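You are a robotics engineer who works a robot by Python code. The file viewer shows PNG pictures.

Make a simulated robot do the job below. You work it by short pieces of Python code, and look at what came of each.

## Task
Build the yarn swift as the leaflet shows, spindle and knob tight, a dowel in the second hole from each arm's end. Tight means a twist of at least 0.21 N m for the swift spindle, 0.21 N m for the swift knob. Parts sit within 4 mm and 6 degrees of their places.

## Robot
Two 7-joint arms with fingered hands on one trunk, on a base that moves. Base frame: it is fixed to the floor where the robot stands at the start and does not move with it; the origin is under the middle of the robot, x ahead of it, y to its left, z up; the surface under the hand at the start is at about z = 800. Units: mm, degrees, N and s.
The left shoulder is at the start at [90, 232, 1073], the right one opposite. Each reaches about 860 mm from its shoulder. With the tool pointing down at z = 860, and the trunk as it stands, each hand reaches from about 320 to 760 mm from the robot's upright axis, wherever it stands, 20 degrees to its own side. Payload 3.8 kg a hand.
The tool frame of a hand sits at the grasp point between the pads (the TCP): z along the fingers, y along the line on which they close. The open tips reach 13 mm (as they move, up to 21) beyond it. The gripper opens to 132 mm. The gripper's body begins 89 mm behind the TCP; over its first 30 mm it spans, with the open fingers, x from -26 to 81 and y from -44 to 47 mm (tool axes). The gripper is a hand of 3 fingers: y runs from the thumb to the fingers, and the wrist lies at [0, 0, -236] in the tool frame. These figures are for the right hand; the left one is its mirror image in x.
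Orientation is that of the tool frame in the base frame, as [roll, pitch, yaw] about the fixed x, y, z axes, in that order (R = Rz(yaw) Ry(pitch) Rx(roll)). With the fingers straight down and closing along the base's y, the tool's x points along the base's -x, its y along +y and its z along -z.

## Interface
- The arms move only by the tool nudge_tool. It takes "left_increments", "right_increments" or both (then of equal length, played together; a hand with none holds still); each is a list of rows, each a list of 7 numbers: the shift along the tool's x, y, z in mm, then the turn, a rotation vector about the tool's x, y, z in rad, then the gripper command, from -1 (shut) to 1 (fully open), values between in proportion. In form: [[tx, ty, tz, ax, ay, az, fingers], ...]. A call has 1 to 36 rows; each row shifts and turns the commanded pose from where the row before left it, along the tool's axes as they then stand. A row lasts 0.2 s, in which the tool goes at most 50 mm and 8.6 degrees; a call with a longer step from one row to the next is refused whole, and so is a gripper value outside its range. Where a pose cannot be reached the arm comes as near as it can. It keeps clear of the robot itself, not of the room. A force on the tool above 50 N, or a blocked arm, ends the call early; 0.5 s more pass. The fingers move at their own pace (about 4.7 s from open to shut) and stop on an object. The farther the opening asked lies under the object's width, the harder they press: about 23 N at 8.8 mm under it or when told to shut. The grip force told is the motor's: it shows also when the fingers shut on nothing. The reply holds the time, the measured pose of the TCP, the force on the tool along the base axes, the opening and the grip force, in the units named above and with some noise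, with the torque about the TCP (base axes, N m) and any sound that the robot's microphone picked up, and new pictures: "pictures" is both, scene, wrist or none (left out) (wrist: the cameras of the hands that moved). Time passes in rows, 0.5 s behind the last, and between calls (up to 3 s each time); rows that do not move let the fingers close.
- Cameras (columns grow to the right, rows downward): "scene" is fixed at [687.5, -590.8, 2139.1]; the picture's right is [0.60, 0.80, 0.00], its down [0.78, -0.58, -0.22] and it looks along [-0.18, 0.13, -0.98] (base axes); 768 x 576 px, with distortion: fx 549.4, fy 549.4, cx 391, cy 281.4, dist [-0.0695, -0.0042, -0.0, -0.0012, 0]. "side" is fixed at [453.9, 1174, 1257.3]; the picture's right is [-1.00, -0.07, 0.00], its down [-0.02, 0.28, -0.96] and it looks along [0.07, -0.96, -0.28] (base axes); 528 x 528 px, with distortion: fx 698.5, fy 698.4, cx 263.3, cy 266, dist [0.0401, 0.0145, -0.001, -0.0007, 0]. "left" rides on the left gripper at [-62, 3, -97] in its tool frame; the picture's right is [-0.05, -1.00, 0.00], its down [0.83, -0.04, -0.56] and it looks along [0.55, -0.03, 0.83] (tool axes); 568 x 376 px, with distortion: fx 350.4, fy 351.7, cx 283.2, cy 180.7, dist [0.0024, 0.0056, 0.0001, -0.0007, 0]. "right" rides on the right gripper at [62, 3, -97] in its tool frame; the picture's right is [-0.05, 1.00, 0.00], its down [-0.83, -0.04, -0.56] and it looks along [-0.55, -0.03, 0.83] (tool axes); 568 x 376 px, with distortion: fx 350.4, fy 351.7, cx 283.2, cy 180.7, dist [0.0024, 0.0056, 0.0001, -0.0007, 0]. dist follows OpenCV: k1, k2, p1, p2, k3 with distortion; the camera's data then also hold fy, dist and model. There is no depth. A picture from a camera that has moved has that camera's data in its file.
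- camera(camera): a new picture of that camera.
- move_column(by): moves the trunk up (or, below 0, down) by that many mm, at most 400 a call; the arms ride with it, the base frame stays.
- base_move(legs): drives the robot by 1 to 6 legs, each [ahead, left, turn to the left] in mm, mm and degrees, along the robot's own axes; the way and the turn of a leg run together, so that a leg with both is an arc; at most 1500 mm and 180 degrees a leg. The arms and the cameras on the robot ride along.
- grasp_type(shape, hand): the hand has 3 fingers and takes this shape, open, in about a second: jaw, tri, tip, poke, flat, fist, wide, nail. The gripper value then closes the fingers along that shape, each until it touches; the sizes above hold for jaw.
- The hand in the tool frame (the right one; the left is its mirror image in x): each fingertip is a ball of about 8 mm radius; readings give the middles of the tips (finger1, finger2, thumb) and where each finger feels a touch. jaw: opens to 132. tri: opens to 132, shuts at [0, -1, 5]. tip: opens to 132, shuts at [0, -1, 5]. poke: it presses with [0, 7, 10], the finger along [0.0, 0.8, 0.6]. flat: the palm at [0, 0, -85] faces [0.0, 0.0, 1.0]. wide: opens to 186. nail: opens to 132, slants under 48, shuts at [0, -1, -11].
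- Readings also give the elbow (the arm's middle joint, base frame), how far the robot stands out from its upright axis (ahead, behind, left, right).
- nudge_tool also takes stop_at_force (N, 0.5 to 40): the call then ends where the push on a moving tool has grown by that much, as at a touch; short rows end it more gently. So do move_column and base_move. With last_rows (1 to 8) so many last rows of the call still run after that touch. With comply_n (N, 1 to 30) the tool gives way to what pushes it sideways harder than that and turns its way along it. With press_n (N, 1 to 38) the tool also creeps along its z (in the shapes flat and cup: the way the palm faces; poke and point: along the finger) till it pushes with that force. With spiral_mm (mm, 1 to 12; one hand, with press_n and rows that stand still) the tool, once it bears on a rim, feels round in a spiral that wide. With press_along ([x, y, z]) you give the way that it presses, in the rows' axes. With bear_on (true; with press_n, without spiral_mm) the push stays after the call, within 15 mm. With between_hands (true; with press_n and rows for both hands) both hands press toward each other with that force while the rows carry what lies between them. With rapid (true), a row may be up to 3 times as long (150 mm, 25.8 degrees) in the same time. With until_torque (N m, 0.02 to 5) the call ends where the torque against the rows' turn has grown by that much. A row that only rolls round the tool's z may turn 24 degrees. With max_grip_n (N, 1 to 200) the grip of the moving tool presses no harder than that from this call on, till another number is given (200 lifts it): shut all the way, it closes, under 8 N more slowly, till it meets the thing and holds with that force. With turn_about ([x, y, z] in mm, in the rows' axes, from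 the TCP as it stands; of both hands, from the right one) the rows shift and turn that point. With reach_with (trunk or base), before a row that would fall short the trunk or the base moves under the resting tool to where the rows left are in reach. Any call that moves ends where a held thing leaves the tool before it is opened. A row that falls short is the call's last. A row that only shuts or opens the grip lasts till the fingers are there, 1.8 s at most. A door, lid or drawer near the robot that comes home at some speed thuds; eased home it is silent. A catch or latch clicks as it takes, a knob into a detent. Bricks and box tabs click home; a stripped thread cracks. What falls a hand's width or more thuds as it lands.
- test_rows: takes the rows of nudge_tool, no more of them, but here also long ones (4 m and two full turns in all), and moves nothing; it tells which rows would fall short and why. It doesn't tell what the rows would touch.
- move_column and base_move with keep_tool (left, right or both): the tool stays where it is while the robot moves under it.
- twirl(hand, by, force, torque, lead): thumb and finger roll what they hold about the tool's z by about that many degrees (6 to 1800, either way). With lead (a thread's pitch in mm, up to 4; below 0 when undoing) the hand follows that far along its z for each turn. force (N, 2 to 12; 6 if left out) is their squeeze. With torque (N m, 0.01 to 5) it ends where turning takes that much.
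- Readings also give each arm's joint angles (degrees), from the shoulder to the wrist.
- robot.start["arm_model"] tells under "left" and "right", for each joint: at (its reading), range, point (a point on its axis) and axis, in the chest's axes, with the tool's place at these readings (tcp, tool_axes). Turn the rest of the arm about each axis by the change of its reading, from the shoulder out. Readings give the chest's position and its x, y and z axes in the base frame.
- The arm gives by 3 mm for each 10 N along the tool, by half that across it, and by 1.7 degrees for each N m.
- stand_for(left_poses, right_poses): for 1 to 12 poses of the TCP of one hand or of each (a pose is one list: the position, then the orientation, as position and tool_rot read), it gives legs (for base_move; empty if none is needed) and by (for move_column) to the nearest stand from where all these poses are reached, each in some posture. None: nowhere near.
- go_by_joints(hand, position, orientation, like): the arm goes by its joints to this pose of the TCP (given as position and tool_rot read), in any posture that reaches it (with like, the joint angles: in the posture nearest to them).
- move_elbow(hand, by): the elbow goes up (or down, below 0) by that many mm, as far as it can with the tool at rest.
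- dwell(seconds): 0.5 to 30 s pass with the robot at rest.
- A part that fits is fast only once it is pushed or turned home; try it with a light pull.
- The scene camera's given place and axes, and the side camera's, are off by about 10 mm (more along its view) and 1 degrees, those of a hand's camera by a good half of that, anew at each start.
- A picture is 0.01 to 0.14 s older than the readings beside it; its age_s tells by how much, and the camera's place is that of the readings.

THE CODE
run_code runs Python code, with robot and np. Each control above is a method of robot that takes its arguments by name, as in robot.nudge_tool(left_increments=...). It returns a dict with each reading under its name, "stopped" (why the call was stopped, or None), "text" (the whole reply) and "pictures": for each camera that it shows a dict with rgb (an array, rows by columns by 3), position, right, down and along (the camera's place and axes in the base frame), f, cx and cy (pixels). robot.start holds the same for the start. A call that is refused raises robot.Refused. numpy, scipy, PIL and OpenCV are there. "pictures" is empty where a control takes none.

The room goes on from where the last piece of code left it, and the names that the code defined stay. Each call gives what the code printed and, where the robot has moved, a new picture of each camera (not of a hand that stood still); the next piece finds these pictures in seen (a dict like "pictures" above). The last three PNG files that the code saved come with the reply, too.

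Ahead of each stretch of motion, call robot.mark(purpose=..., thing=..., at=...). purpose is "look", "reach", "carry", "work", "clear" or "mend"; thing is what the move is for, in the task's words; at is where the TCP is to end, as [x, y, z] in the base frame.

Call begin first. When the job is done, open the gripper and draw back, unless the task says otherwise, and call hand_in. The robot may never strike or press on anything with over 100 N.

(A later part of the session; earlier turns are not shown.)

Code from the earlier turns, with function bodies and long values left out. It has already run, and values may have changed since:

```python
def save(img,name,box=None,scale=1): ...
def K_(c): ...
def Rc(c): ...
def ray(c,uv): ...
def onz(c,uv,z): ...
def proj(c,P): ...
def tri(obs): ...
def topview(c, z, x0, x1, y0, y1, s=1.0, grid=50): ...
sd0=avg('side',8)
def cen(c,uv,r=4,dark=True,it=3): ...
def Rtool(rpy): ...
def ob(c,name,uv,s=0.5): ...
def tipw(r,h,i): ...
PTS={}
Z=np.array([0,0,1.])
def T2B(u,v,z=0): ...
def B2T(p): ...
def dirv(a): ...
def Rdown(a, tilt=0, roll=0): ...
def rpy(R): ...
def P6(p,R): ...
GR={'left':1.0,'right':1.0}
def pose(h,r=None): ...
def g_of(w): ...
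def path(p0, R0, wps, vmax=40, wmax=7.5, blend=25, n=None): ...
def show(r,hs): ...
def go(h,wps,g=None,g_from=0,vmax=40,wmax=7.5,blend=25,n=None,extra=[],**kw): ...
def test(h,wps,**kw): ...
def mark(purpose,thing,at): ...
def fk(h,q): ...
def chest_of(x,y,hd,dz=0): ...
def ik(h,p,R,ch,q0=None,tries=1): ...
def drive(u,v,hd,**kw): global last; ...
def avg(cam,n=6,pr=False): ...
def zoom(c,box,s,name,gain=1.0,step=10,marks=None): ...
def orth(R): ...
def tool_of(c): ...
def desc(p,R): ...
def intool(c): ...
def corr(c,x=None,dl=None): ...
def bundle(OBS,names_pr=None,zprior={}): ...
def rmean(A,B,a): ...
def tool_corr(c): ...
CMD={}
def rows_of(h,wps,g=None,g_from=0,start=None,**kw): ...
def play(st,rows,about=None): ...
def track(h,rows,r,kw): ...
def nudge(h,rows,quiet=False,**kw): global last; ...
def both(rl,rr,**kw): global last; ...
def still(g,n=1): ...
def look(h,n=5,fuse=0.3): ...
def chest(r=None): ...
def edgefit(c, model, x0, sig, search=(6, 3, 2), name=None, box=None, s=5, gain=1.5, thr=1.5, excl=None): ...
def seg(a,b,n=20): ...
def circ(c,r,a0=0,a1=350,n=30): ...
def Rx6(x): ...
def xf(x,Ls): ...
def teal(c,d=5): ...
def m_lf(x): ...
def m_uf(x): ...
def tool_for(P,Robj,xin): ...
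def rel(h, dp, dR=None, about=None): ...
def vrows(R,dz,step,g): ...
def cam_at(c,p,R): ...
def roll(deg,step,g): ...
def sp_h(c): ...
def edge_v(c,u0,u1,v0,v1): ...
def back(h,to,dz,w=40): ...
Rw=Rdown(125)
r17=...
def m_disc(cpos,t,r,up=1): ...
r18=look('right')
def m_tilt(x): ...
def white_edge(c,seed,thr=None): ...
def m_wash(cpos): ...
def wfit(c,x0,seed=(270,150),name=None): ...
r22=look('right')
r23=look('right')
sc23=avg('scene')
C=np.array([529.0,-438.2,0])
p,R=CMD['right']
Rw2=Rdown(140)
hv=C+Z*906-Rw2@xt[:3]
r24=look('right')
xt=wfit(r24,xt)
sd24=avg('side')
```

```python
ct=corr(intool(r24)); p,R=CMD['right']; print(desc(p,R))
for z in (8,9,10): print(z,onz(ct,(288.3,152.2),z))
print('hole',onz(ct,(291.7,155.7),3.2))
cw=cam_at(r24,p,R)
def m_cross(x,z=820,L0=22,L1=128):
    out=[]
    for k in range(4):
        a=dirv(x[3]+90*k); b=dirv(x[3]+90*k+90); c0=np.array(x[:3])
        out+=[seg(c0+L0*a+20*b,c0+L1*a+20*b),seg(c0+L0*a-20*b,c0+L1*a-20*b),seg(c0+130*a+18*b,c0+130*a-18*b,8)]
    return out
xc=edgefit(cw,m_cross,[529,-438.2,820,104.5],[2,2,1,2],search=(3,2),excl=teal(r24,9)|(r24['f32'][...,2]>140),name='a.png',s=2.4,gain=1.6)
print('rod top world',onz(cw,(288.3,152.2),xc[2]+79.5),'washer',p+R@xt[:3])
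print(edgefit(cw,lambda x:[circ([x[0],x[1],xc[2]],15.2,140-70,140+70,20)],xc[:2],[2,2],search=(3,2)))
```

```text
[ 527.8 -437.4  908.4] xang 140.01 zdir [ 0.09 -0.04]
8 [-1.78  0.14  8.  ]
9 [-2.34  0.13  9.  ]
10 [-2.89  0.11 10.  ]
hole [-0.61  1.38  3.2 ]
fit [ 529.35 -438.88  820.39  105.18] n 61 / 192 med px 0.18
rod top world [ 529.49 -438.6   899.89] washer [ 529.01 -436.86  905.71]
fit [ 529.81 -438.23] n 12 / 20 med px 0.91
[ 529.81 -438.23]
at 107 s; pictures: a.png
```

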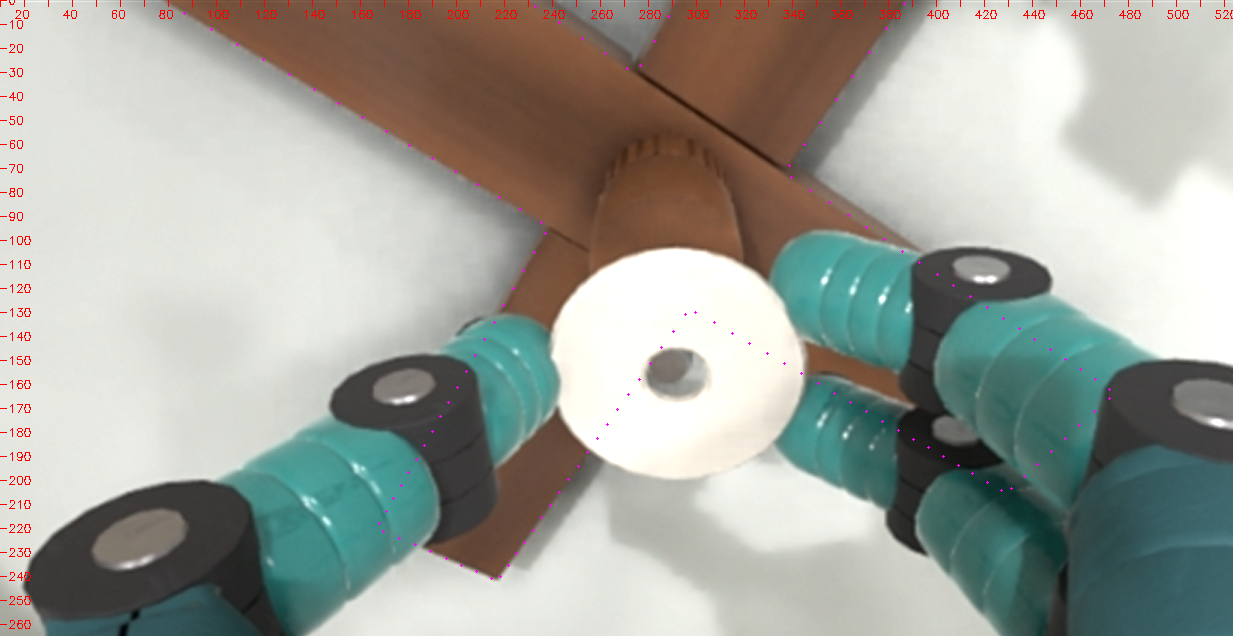

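```python
g=GR['right']
r=nudge('right',[[-1.5,-1.2,1.0,0,0,0,g],[0,0,2.0,0,0,0,g]]); r25=look('right'); xt=wfit(r25,xt)
ct=corr(intool(r25))
zoom(r25,(265,130,320,180),18,'a.png',1.3,5,proj(ct,[[-0.6,1.3,5.5]]))
```

```text
t 107.5 stopped: None
  right [ 526.1 -438.6  905.3] xang 140.0 zdir [0.1 0. ] F [-0.7, -0.3, -0.1] T [-0.04, 0.01, -0.03] w 30.8 gf 3.3 
    tips [[12.0, 23.4, 4.6], [-12.3, 23.9, 4.4], [-1.0, -23.5, 4.3]] q [113.1, 54.0, -64.5, 104.6, 96.3, -98.2, 16.1] elb [380.6, -697.6, 1095.1]
  | left_touch: [[-12.0, 19.9, 5.0], [12.2, 19.7, 3.7], [-0.1, -19.6, 4.3]]
  | right_touch: [[7.8, 17.8, 2.1], [-8.3, 18.7, 2.3], [0.2, -16.3, 4.2]]
  | right joints allow a turn about the tool's z of: [160.0, -180.0]
  dev right [-2.1  0.7 -0.1] [ 0.05 -0.05 -0.01]
  cam right [ 527.5 -436.9  905.5] xang 140.05 zdir [0.22 0.04] dev [-0.   2.2  0.2]
fit [-0.47  1.19  2.47 -2.11  0.21] n 47 / 60 med px 0.17
at 108 s; pictures: scene, side, a.png
```

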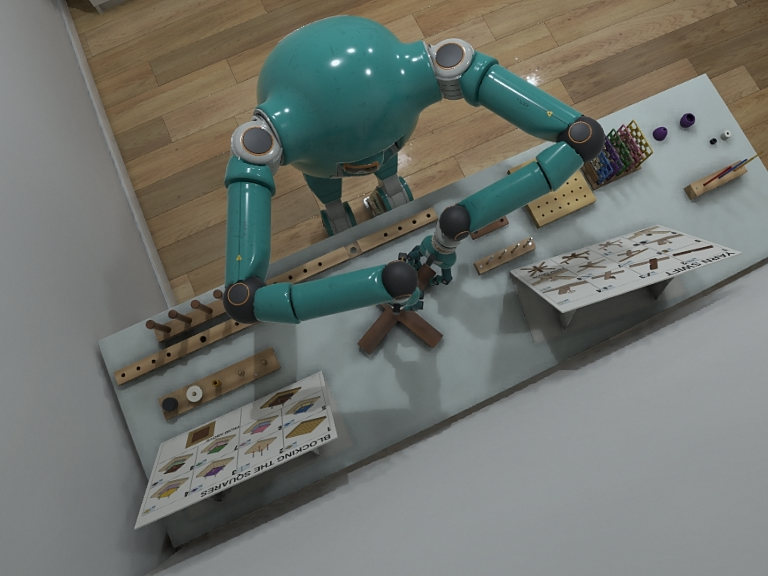

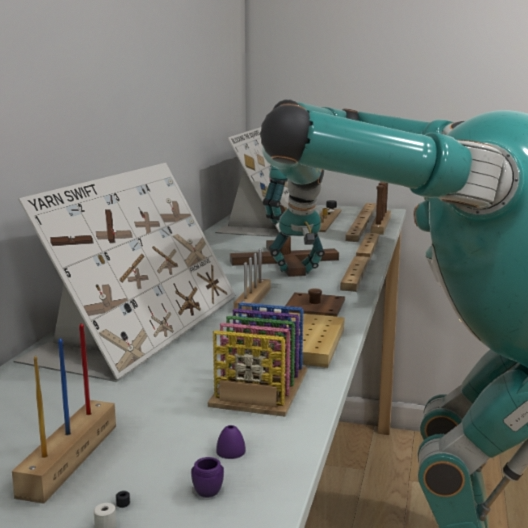

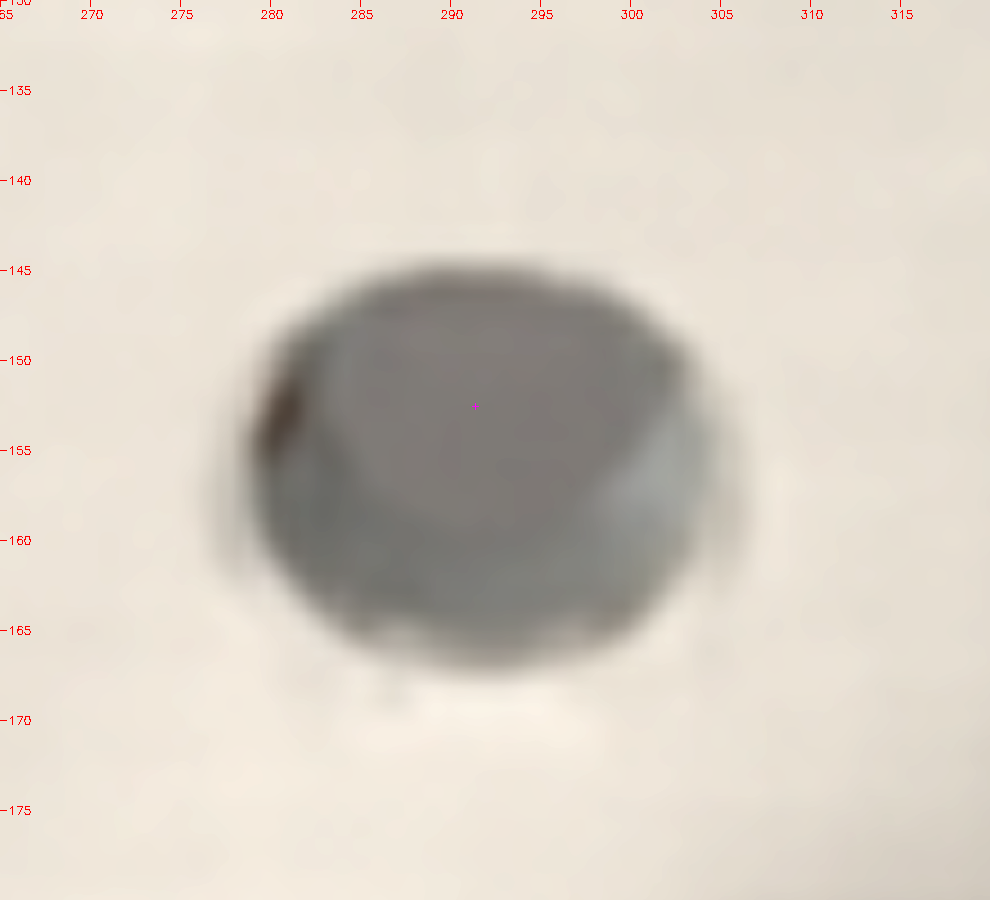

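```python
p,R=CMD['right']
r=nudge('right',vrows(R,-6,1.5,g)+vrows(R,-30,5,g)+vrows(R,-4,2,g)); r26=look('right'); l26=look('left',fuse=0)
xt=wfit(r26,xt,seed=(260,150))
zoom(l26,(200,230,350,376),7,'a.png',1.5,10)
```

```text
t 109.5 stopped: stopped in row 9 (right hand): the held thing left the tool; the commanded pose is now the measured one
  right [ 527.5 -437.5  875.8] xang 140.0 zdir [0.3 0. ] F [0.0, 0.1, -0.2] T [0.01, 0.02, -0.02] w 29.6 gf 0.1 
    tips [[12.0, 22.1, 5.4], [-12.3, 22.7, 5.2], [-0.6, -24.0, 4.3]] q [110.2, 53.4, -65.8, 105.5, 93.3, -95.9, 16.3] elb [381.6, -694.0, 1077.2]
  | left_touch: [[-12.4, 20.1, 4.3], [11.7, 19.6, 3.9], [-0.2, -20.4, 4.3]]
  | right joints allow a turn about the tool's z of: [150.0, -180.0]
  | stopped in row 9 (right hand): the held thing left the tool; the commanded pose is now the measured one
  dev right [-0.1  0.9 10.4] [ 0.03 -0.14 -0.02]
  cam right [ 528.1 -437.6  876.3] xang 140.16 zdir [ 0.31 -0.07] dev [ 0.6 -0.1  0.5]
  cam left [ 499.9 -333.1  819.4] xang -74.60 zdir [  5.38 -18.93] dev [-0.2  0.5  0.6]
fit [-1.52  0.96 -2.49  3.68 -7.83] n 48 / 60 med px 0.14
at 110 s; pictures: scene, right, side, a.png
```

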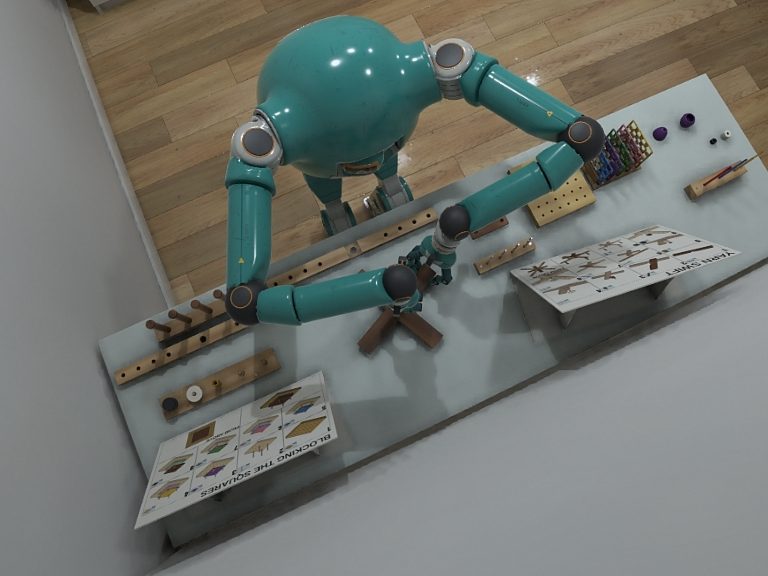

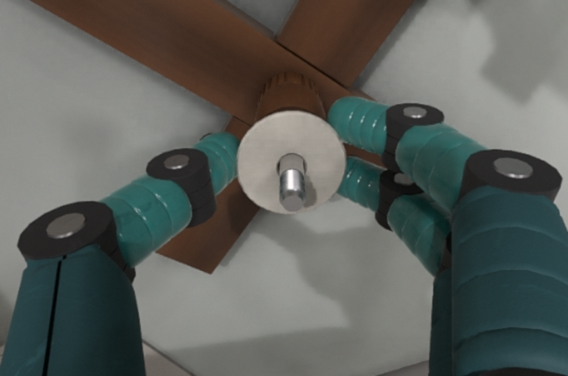

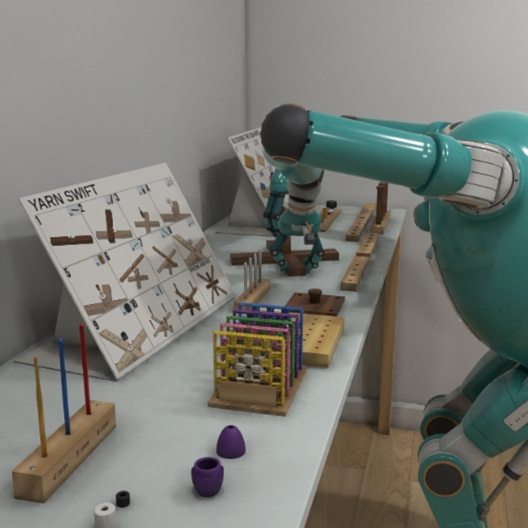

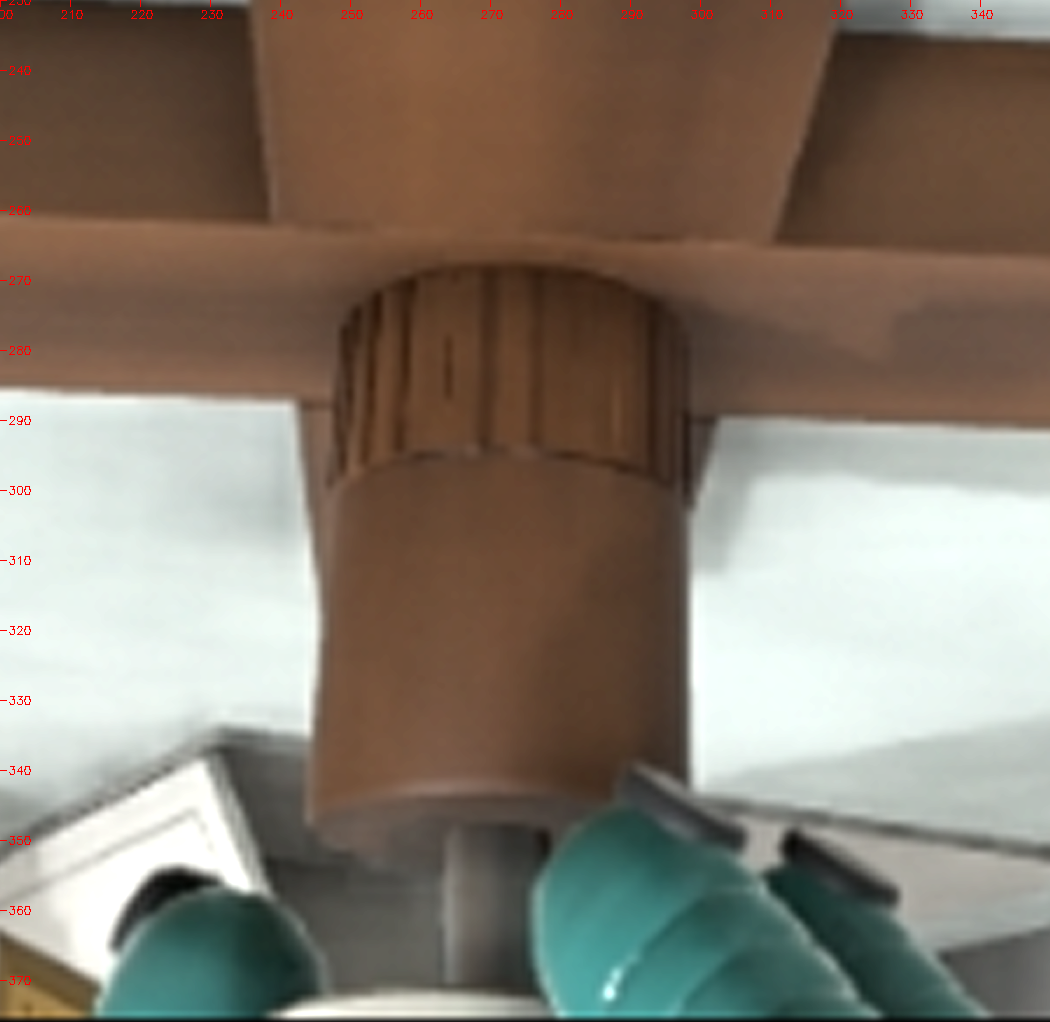

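```python
p,R=CMD['right']
r=nudge('right',vrows(R,-14,5,g)+still(g_of(46)))
l27=look('left',fuse=0); zoom(l27,(200,300,350,376),7,'b.png',1.3,10)
r27=look('right'); xt=wfit(r27,np.array([-1,1,0,0,0.]),seed=(260,150)); print('washer top',CMD['right'][0][2]-xt[2])
if CMD['right'][0][2]-xt[2]<865:
    p,R=CMD['right']; bu=PTS['bush'].copy(); hv=bu*[1,1,0]+Z*872-Rw@np.array([0,2.5,0])
    mark('reach','brass bush',hv-Z*36)
    r=go('right',[(p+Z*72,R),(hv+Z*55,Rw),(hv,Rw)],g=g_of(30),g_from=1.2,blend=22); r28=look('right')
    zoom(r28,(150,60,380,260),6,'a.png',1.3,10,proj(corr(r28),list(PTS.values())))
```

```text
t 110.8 stopped: None
  right [ 527.1 -437.9  860.6] xang 139.9 zdir [0.3 0.1] F [1.0, 1.0, 0.7] T [0.0, -0.02, 0.02] w 45.2 gf 0.1 
    tips [[12.1, 31.3, 4.8], [-12.4, 30.7, 6.6], [0.5, -32.1, 4.3]] q [108.7, 53.1, -66.5, 105.8, 91.7, -94.7, 16.4] elb [381.8, -700.3, 1072.0]
  | left_touch: [[-11.5, 21.0, 4.6], [11.5, 21.5, 5.2], [-0.1, -19.0, 4.0]]
  | right joints allow a turn about the tool's z of: [150.0, -180.0]
  dev right [-0.6 -0.4 -1.3] [ 0.1  -0.06 -0.15]
  cam left [ 499.9 -333.   819.4] xang -74.62 zdir [  5.36 -18.92] dev [-0.2  0.6  0.5]
  cam right [ 527.8 -437.4  860. ] xang 140.08 zdir [ 0.28 -0.08] dev [ 0.3  0.2 -1.6]
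fit [-1.68  1.17 -2.11  0.73  0.34] n 59 / 60 med px 0.15
washer top 863.1796085562884
t 114.8 stopped: None
  right [ 428.9 -895.7  870.5] xang 125.0 zdir [0.2 0. ] F [0.4, 0.4, -0.2] T [0.0, -0.02, 0.02] w 31.0 gf 0.1 
    tips [[12.0, 22.5, 5.5], [-12.3, 23.5, 4.6], [0.3, -23.8, 4.4]] q [83.6, 104.8, -61.1, 84.8, 104.4, -84.1, -42.1] elb [138.0, -831.0, 1130.8]
  | left_touch: [[-11.3, 20.7, 4.6], [11.4, 20.9, 4.3], [0.1, -18.4, 3.6]]
  | right joints allow a turn about the tool's z of: [210.0, -130.0]
  dev right [ 0.3 -0.  -1.5] [ 0.03 -0.22  0.  ]
  cam right [ 430.3 -895.9  872.6] xang 125.16 zdir [0.28 0.02] dev [ 1.6 -0.3  1.1]
at 115 s; pictures: scene, right, side, b.png, a.png
```

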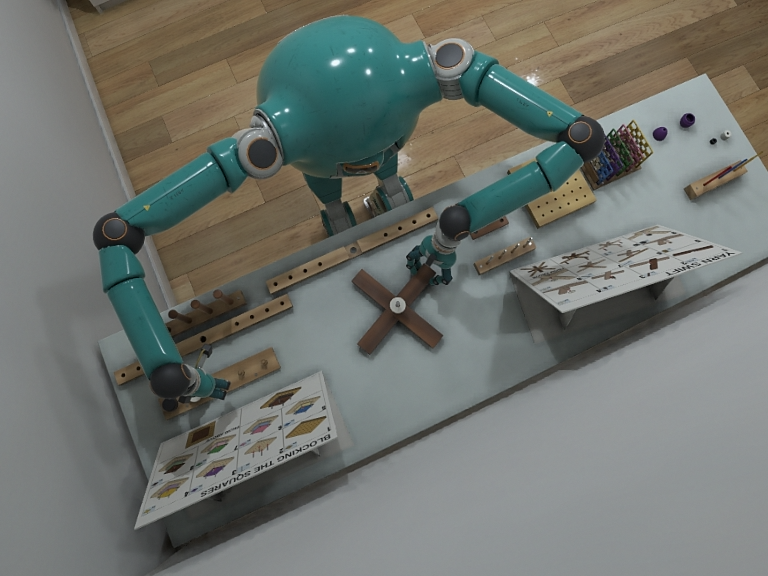

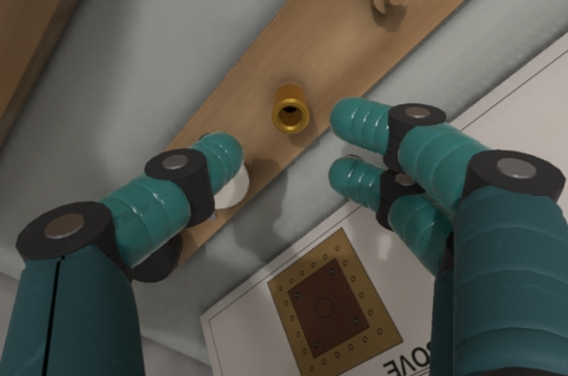

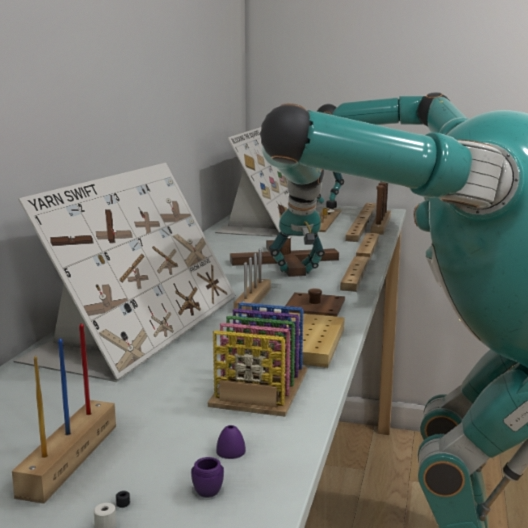

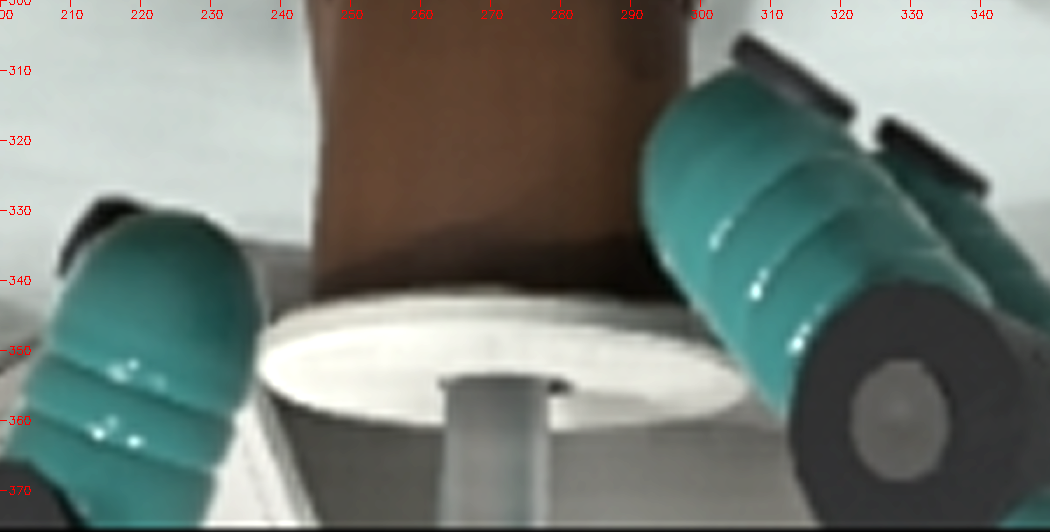

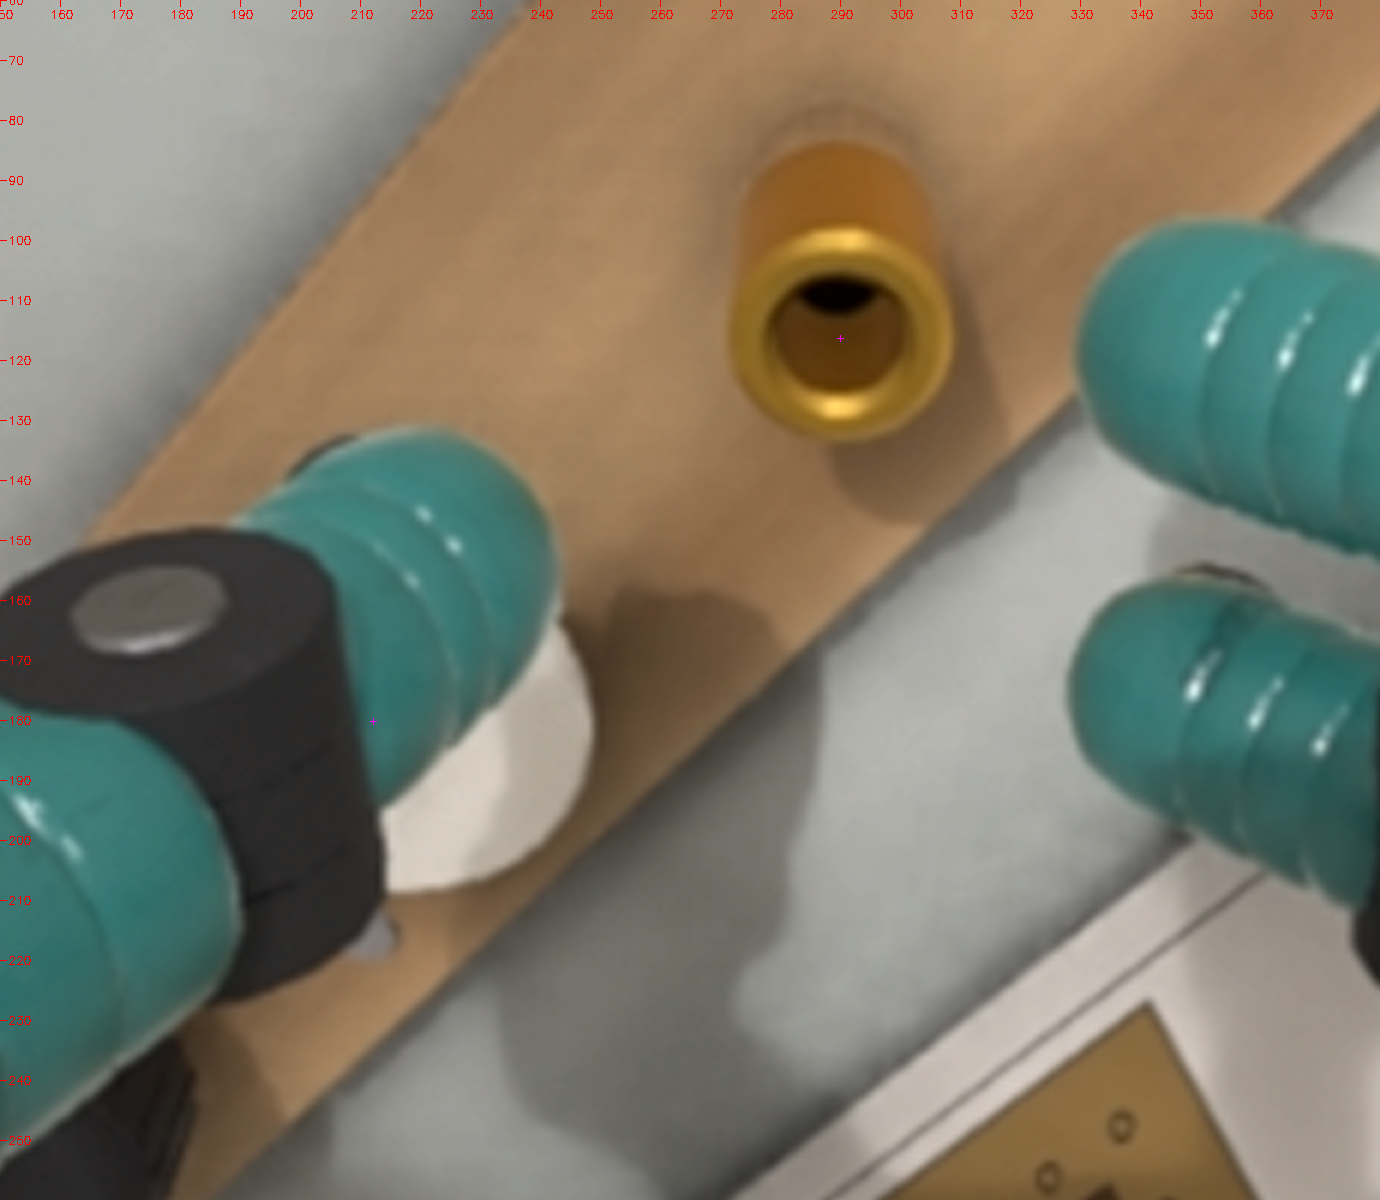

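```python
p,R=CMD['right']; ct=corr(intool(r28)); zt=p[2]-837.8
xb=edgefit(ct,lambda x:[circ(x[:3],x[3],80,280,24),circ(x[:3]+Z*x[4],x[3],-60,60,14),circ(x[:3]+Z*1,x[5])],[0,2,zt,8,19,4.5],[3,3,.01,1,5,1],search=(4,2))
cw=cam_at(r28,p,R); print(tri([(cw,(290,115.5)),(corr(r17),(213,199)),(corr(r18),(187,274.5)),(corr(sd0),(324.6,208))]))
B=p+R@xb[:3]; print(B); tq=B-Rw@np.array([0,2.4,-2.5])
r=go('right',[(tq,Rw)],g=g_of(20),vmax=16); r29=look('right'); ct=corr(intool(r29))
xb2=edgefit(ct,lambda x:[circ(x[:3],xb[3],80,280,24),circ(x[:3]+Z*xb[4],xb[3],-50,50,14)],[0,2.4,-2.5],[3,3,1],search=(5,2),excl=teal(r29))
if np.hypot(xb2[0],xb2[1]-2.4)<1.3:
    r=nudge('right',still(g_of(3),2),max_grip_n=5); r30=look('right'); zoom(r30,(230,90,360,210),9,'a.png',1.3)
```

```text
fit [ 1.1   1.15 34.08  8.07 18.81  4.78] n 66 / 68 med px 0.1
(array([ 430.01, -893.54,  838.58]), [array([1.7, 1.1]), array([0.3, 0.6]), array([-0.3, -0.6]), array([0.3, 0.1])])
[ 429.56 -894.19  837.8 ]
t 116.1 stopped: None
  right [ 426.8 -895.4  834.2] xang 125.0 zdir [0.2 0. ] F [0.9, -0.4, 0.5] T [-0.02, -0.02, -0.02] w 19.3 gf 0.1 
    tips [[12.1, 18.2, 4.8], [-11.8, 18.8, 4.1], [0.2, -19.3, 3.6]] q [79.8, 104.1, -62.7, 86.0, 104.3, -78.4, -41.7] elb [139.4, -832.4, 1123.7]
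  | left_touch: [[-12.0, 21.6, 5.4], [12.8, 20.8, 5.4], [0.0, -19.2, 3.5]]
  | right joints allow a turn about the tool's z of: [210.0, -130.0]
  dev right [-0.8  0.2 -1.1] [ 0.03 -0.22  0.  ]
  cam right [ 427.8 -894.4  835.8] xang 125.22 zdir [ 0.19 -0.06] dev [0.4 1.1 0.8]
fit [-2.22  2.44  0.93] n 32 / 38 med px 0.42
at 116 s; pictures: scene, right, side
```

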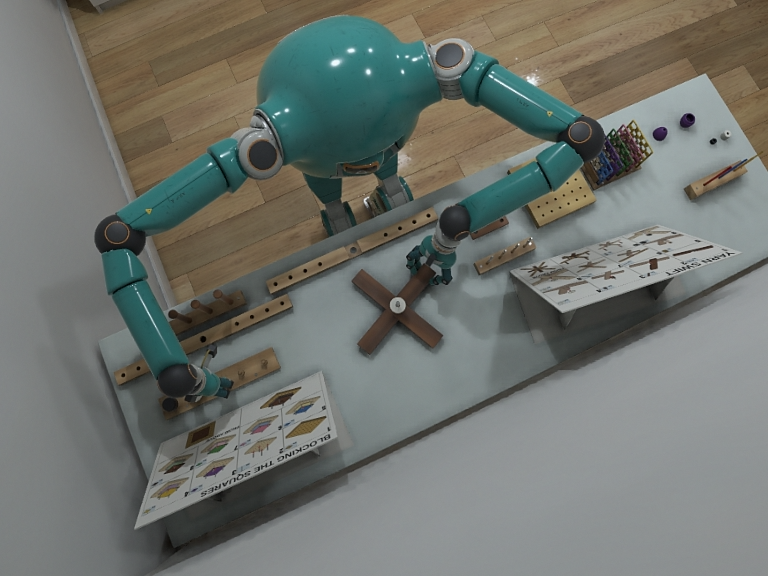

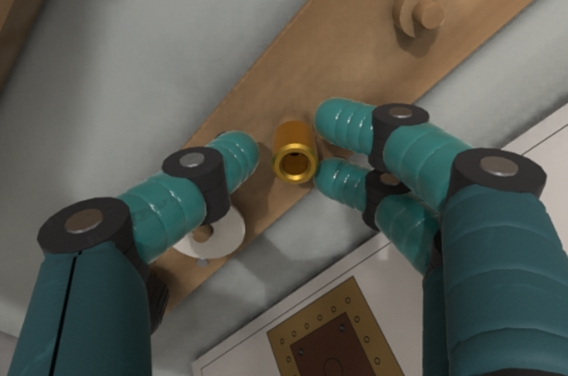

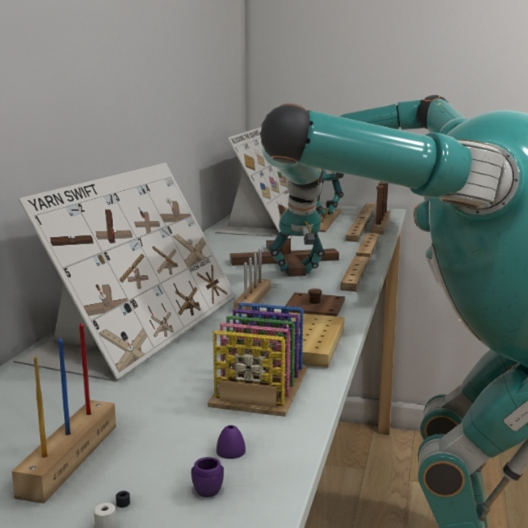

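```python
def bfit(c,x0,name=None):
    ct=corr(intool(c)); return edgefit(ct,lambda x:[circ(x[:3],x[3],80,280,24),circ(np.array([x[4],x[5],x[2]+19]),x[3],-60,60,14)],x0,[3,3,.01,.5,3,3],search=(5,2),excl=teal(c,3),name=name,s=10,gain=1.3)
xb2=bfit(r29,[0,2.4,-2.5,8,0,2.4])
r=nudge('right',still(g_of(3),2),max_grip_n=5); r30=look('right'); xb2=bfit(r30,xb2,'a.png')
```

```text
fit [ 0.43  2.84 -2.5   7.41 -0.15  2.26] n 34 / 38 med px 0.29
t 117.2 stopped: None
  right [ 426.8 -895.5  834.5] xang 125.0 zdir [0.2 0. ] F [0.1, 0.0, -0.4] T [0.01, 0.02, -0.02] w 8.3 gf 4.9 
    tips [[12.2, 11.6, 5.2], [-12.4, 13.6, 5.1], [-0.3, -11.2, 3.0]] q [79.8, 104.1, -62.7, 86.0, 104.3, -78.5, -41.7] elb [139.4, -832.4, 1123.7]
  | left_mean force: [-0.12, 0.27, 0.09]
  | left_touch: [[-12.0, 21.3, 4.7], [11.8, 20.9, 4.7], [-0.6, -18.7, 3.5]]
  | right_mean force: [0.06, -0.11, 0.2]
  | right_touch: [[5.1, 8.4, 4.3], [-7.5, 8.1, 4.7], [-0.3, -3.7, 3.6]]
  | right joints allow a turn about the tool's z of: [210.0, -130.0]
  dev right [-0.7 -0.3 -0.7] [ 0.04 -0.12 -0.07]
  cam right [ 427.8 -894.4  836. ] xang 125.22 zdir [ 0.2  -0.06] dev [0.5 0.8 1. ]
fit [ 2.23  3.52 -2.5   7.55 -0.4   2.28] n 26 / 38 med px 0.17
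at 117 s; pictures: scene, right, side, a.png
```

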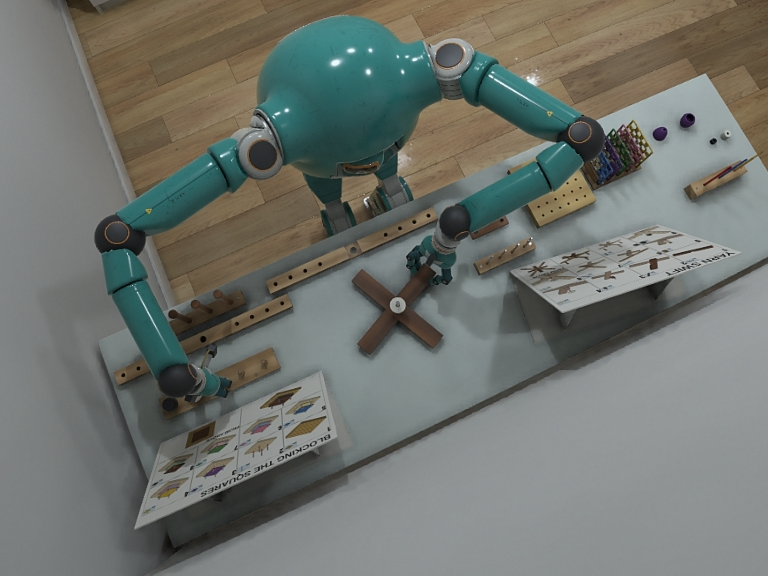

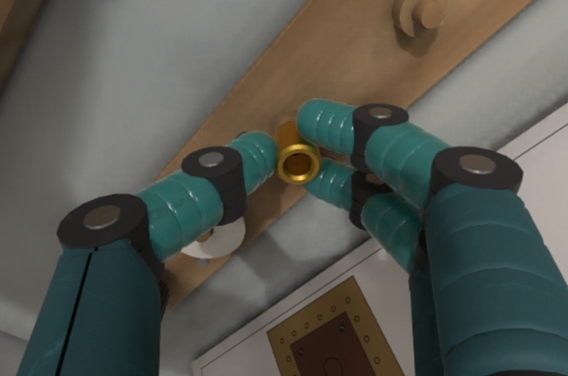

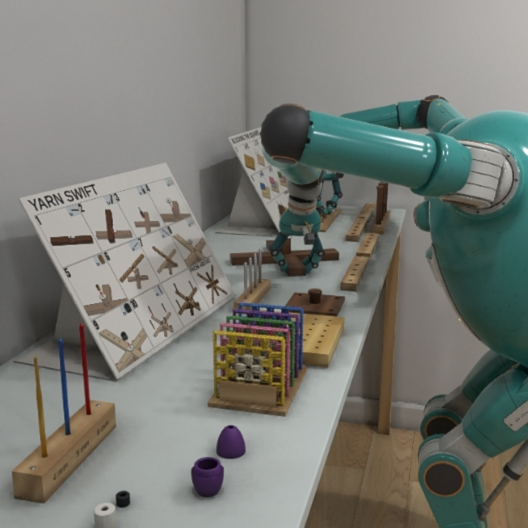

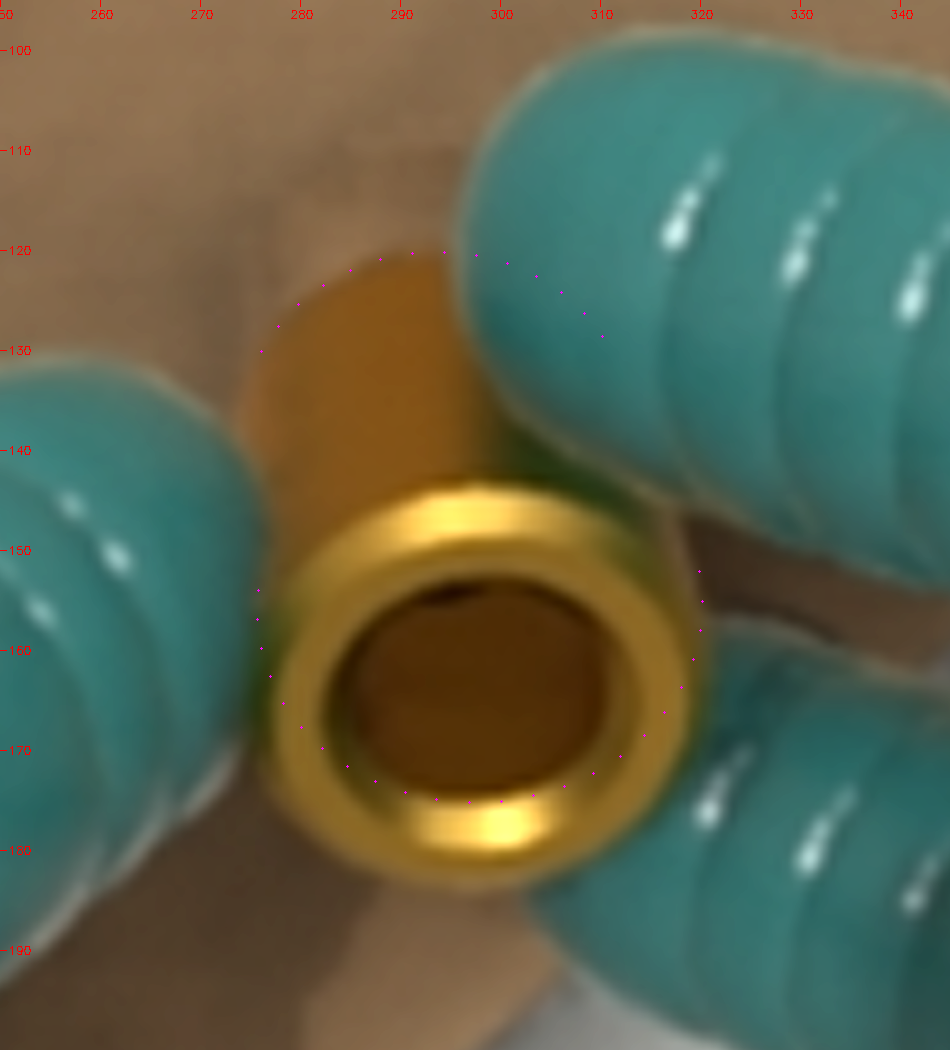

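```python
g=GR['right']; C=np.array([529.5,-437.9,0]); p,R=CMD['right']
hv=C+Z*942-Rw2@np.array([-0.3,2.3,0])
mark('carry','brass bush onto the spindle',C+Z*880)
r=nudge('right',vrows(R,12,6,g)+rows_of('right',[(p+Z*50,R),(T2B(595,-470,945),Rdown(136)),(hv,Rw2)],start=(p+Z*12,R),blend=30,vmax=40))
r31=look('right'); zoom(r31,(230,70,360,200),9,'a.png',1.3)
```

```text
t 121.3 stopped: None
  right [ 528.4 -440.2  941.2] xang 139.6 zdir [-0.4 -0.2] F [0.9, 0.1, -0.8] T [0.0, 0.02, 0.01] w 7.3 gf 4.9 
    tips [[11.9, 11.1, 5.4], [-12.4, 13.6, 5.1], [0.4, -10.8, 3.3]] q [116.3, 53.8, -62.7, 101.6, 99.7, -102.0, 15.4] elb [380.5, -689.0, 1109.1]
  | left_touch: [[-11.9, 21.0, 5.0], [12.3, 20.5, 4.4], [0.7, -18.2, 4.1]]
  | right_touch: [[6.4, 7.6, 5.3], [-7.3, 7.7, 5.5], [-1.5, -4.3, 3.9]]
  | right joints allow a turn about the tool's z of: [160.0, -180.0]
  dev right [ 0.6 -0.7 -0.8] [-0.18  0.41 -0.4 ]
  cam right [ 529.2 -439.2  941.9] xang 139.78 zdir [-0.28 -0.2 ] dev [1.2 0.5 0.2]
at 121 s; pictures: scene, right, side, a.png
```

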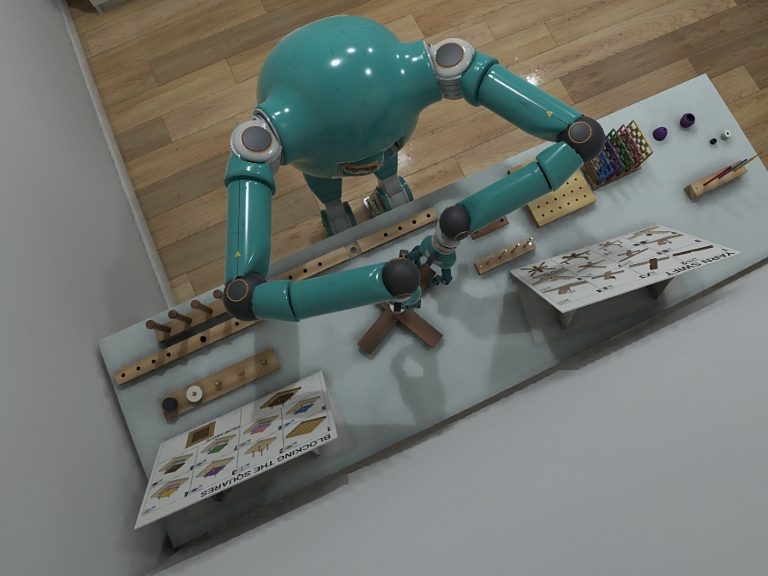

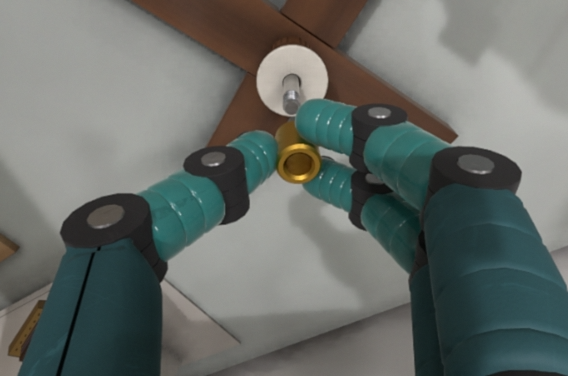

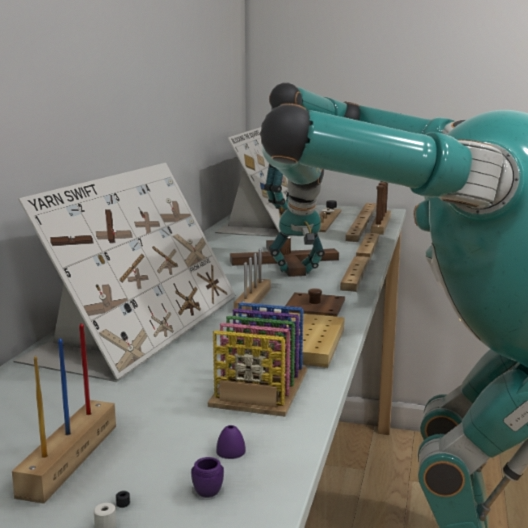

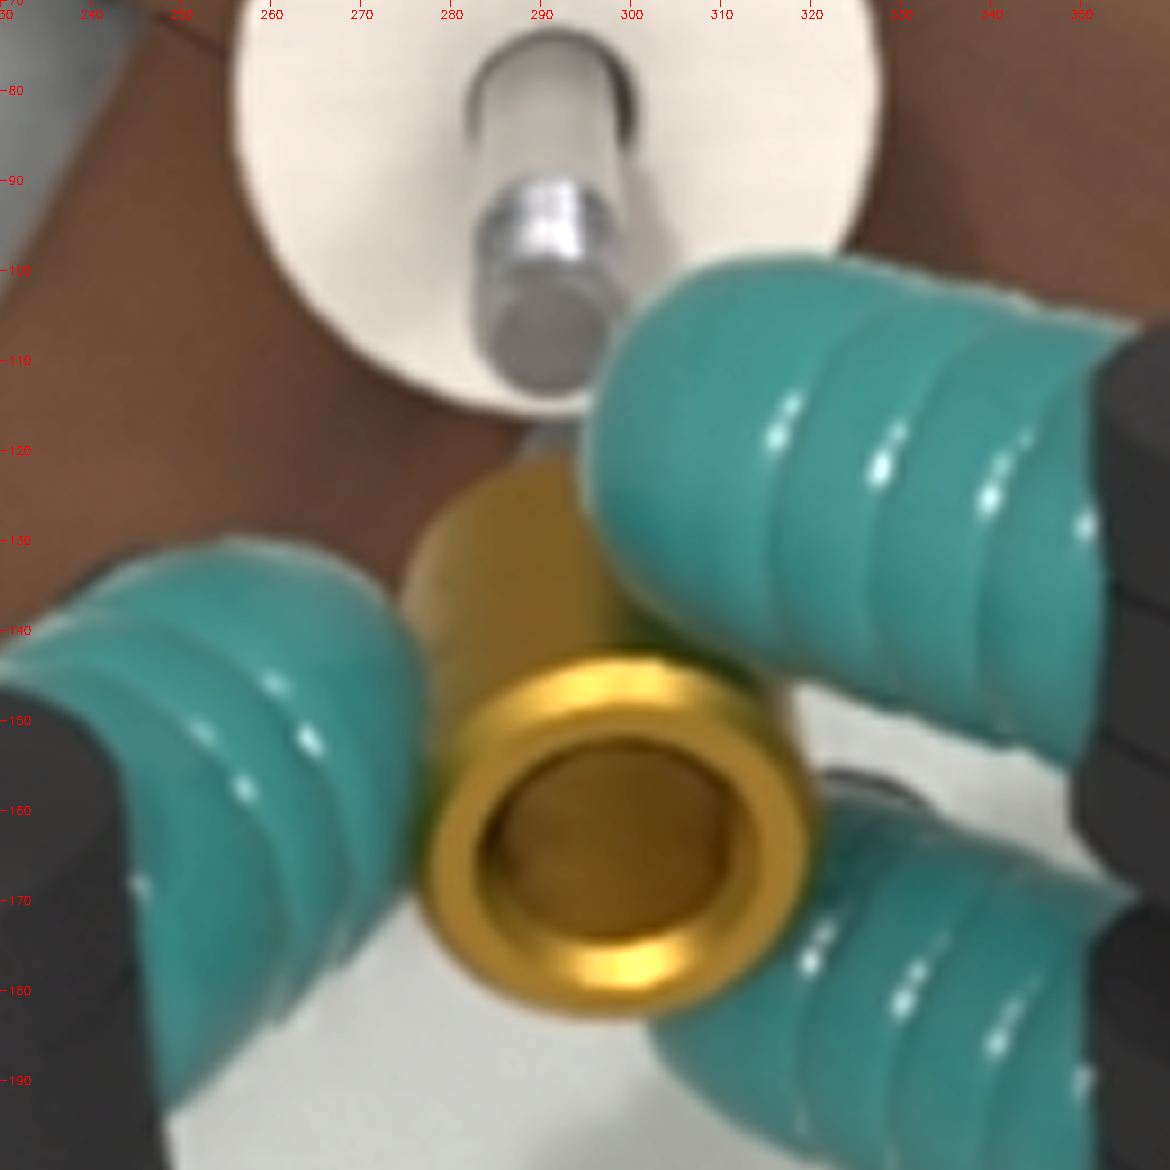

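```python
ct=corr(intool(r31)); p,R=CMD['right']
def ring_c(ct,us,vs,z):
    a=[onz(ct,uv,z) for uv in [(us[0],np.mean(vs)),(us[1],np.mean(vs)),(np.mean(us),vs[0]),(np.mean(us),vs[1])]]
    return np.array([(a[2][0]+a[3][0])/2,(a[0][1]+a[1][1])/2,z]),np.linalg.norm(a[0]-a[1])/2
top,rr=ring_c(ct,(282.6,314.5),(151.8,180),-2.5); print(top,rr)
for c,nm in((r29,'free'),(r31,'held')):
    print(nm,end=' '); bt=edgefit(corr(intool(c)),lambda x:[circ([x[0],x[1],16.5],8,-80,2,24)],[0,2.3],[3,3],search=(5,2),excl=teal(c,3))
wz=edgefit(ct,m_disc(ct['position'],2,19,-1),[0,2,p[2]-862.5],[3,3,5],excl=teal(r31)); print('washer z',p[2]-wz[2])
rod=onz(ct,(291.2,107.6),p[2]-899.8); print('rod',rod,p+R@rod,'bush bottom',p+R@np.array([*bt,17.5]))
zoom(r29,(260,110,330,190),12,'a.png',1.3)
```

```text
[-1.66  3.63 -2.5 ] 5.516021441172598
free fit [-0.77  2.44] n 24 / 24 med px 0.17
held fit [0.81 3.74] n 18 / 24 med px 0.85
fit [ 1.34  2.58 78.35] n 32 / 40 med px 0.09
washer z 863.4649740789445
rod [ 1.93  1.82 42.01] [ 527.92 -436.97  899.8 ] bush bottom [ 530.09 -436.19  924.3 ]
at 121 s; pictures: a.png
```

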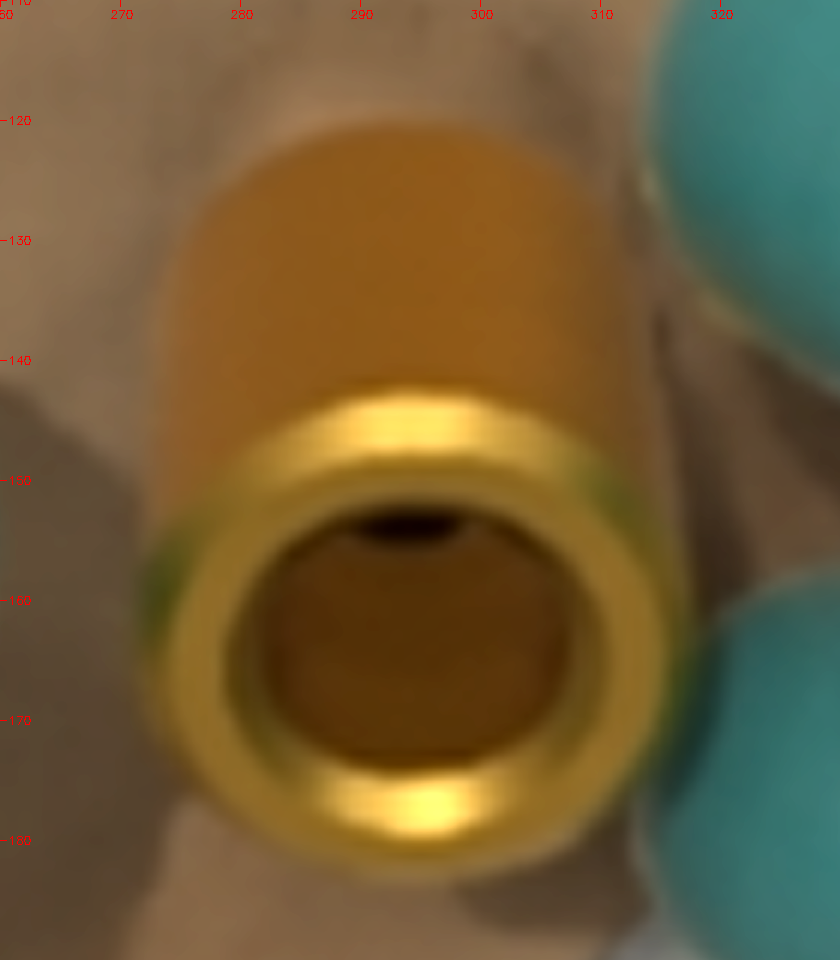

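```python
rod=onz(ct,(291.2,107.6),41.5); d=R@rod-R@np.array([-1.1,3.1,17.5]); print(d)
p1,R1=rel('right',[d[0],d[1],-19])
r=go('right',[(p1,R1)],vmax=14); r32=look('right')
ct=corr(intool(r32)); p,R=CMD['right']
wz=edgefit(ct,m_disc(ct['position'],2,19,-1),[-1.3,3.8,59.3],[3,3,.3],excl=teal(r32))
zoom(r32,(230,60,360,200),8,'a.png',1.3,10,proj(ct,[[-1.1,3.1+s,z] for z in (22.5,35,47,59.3) for s in (-4,0,4)]+[[2.9,3.1,59.3]]))
```

```text
[ -3.37   1.07 -23.99]
t 122.2 stopped: None
  right [ 524.8 -440.   922. ] xang 139.7 zdir [-0.3 -0.1] F [-0.1, -0.3, -0.2] T [-0.02, 0.01, 0.03] w 7.3 gf 4.7 
    tips [[11.9, 11.1, 5.4], [-12.4, 13.6, 5.1], [0.4, -10.8, 3.3]] q [114.3, 54.0, -63.2, 103.8, 98.2, -100.4, 16.4] elb [379.2, -694.2, 1101.7]
  | left_touch: [[-12.2, 21.1, 4.9], [12.2, 20.8, 5.5], [0.7, -19.3, 3.5]]
  | right_touch: [[5.4, 8.4, 5.1], [-6.5, 8.7, 4.5], [-1.7, -4.5, 3.5]]
  | right joints allow a turn about the tool's z of: [160.0, -180.0]
  dev right [-0.2 -1.5 -0.8] [-0.    0.18 -0.15]
  cam right [ 525.3 -438.2  923. ] xang 139.74 zdir [-0.37 -0.12] dev [0.4 0.7 0.4]
fit [-2.26  4.74 59.34] n 23 / 40 med px 0.09
at 122 s; pictures: scene, right, side, a.png
```

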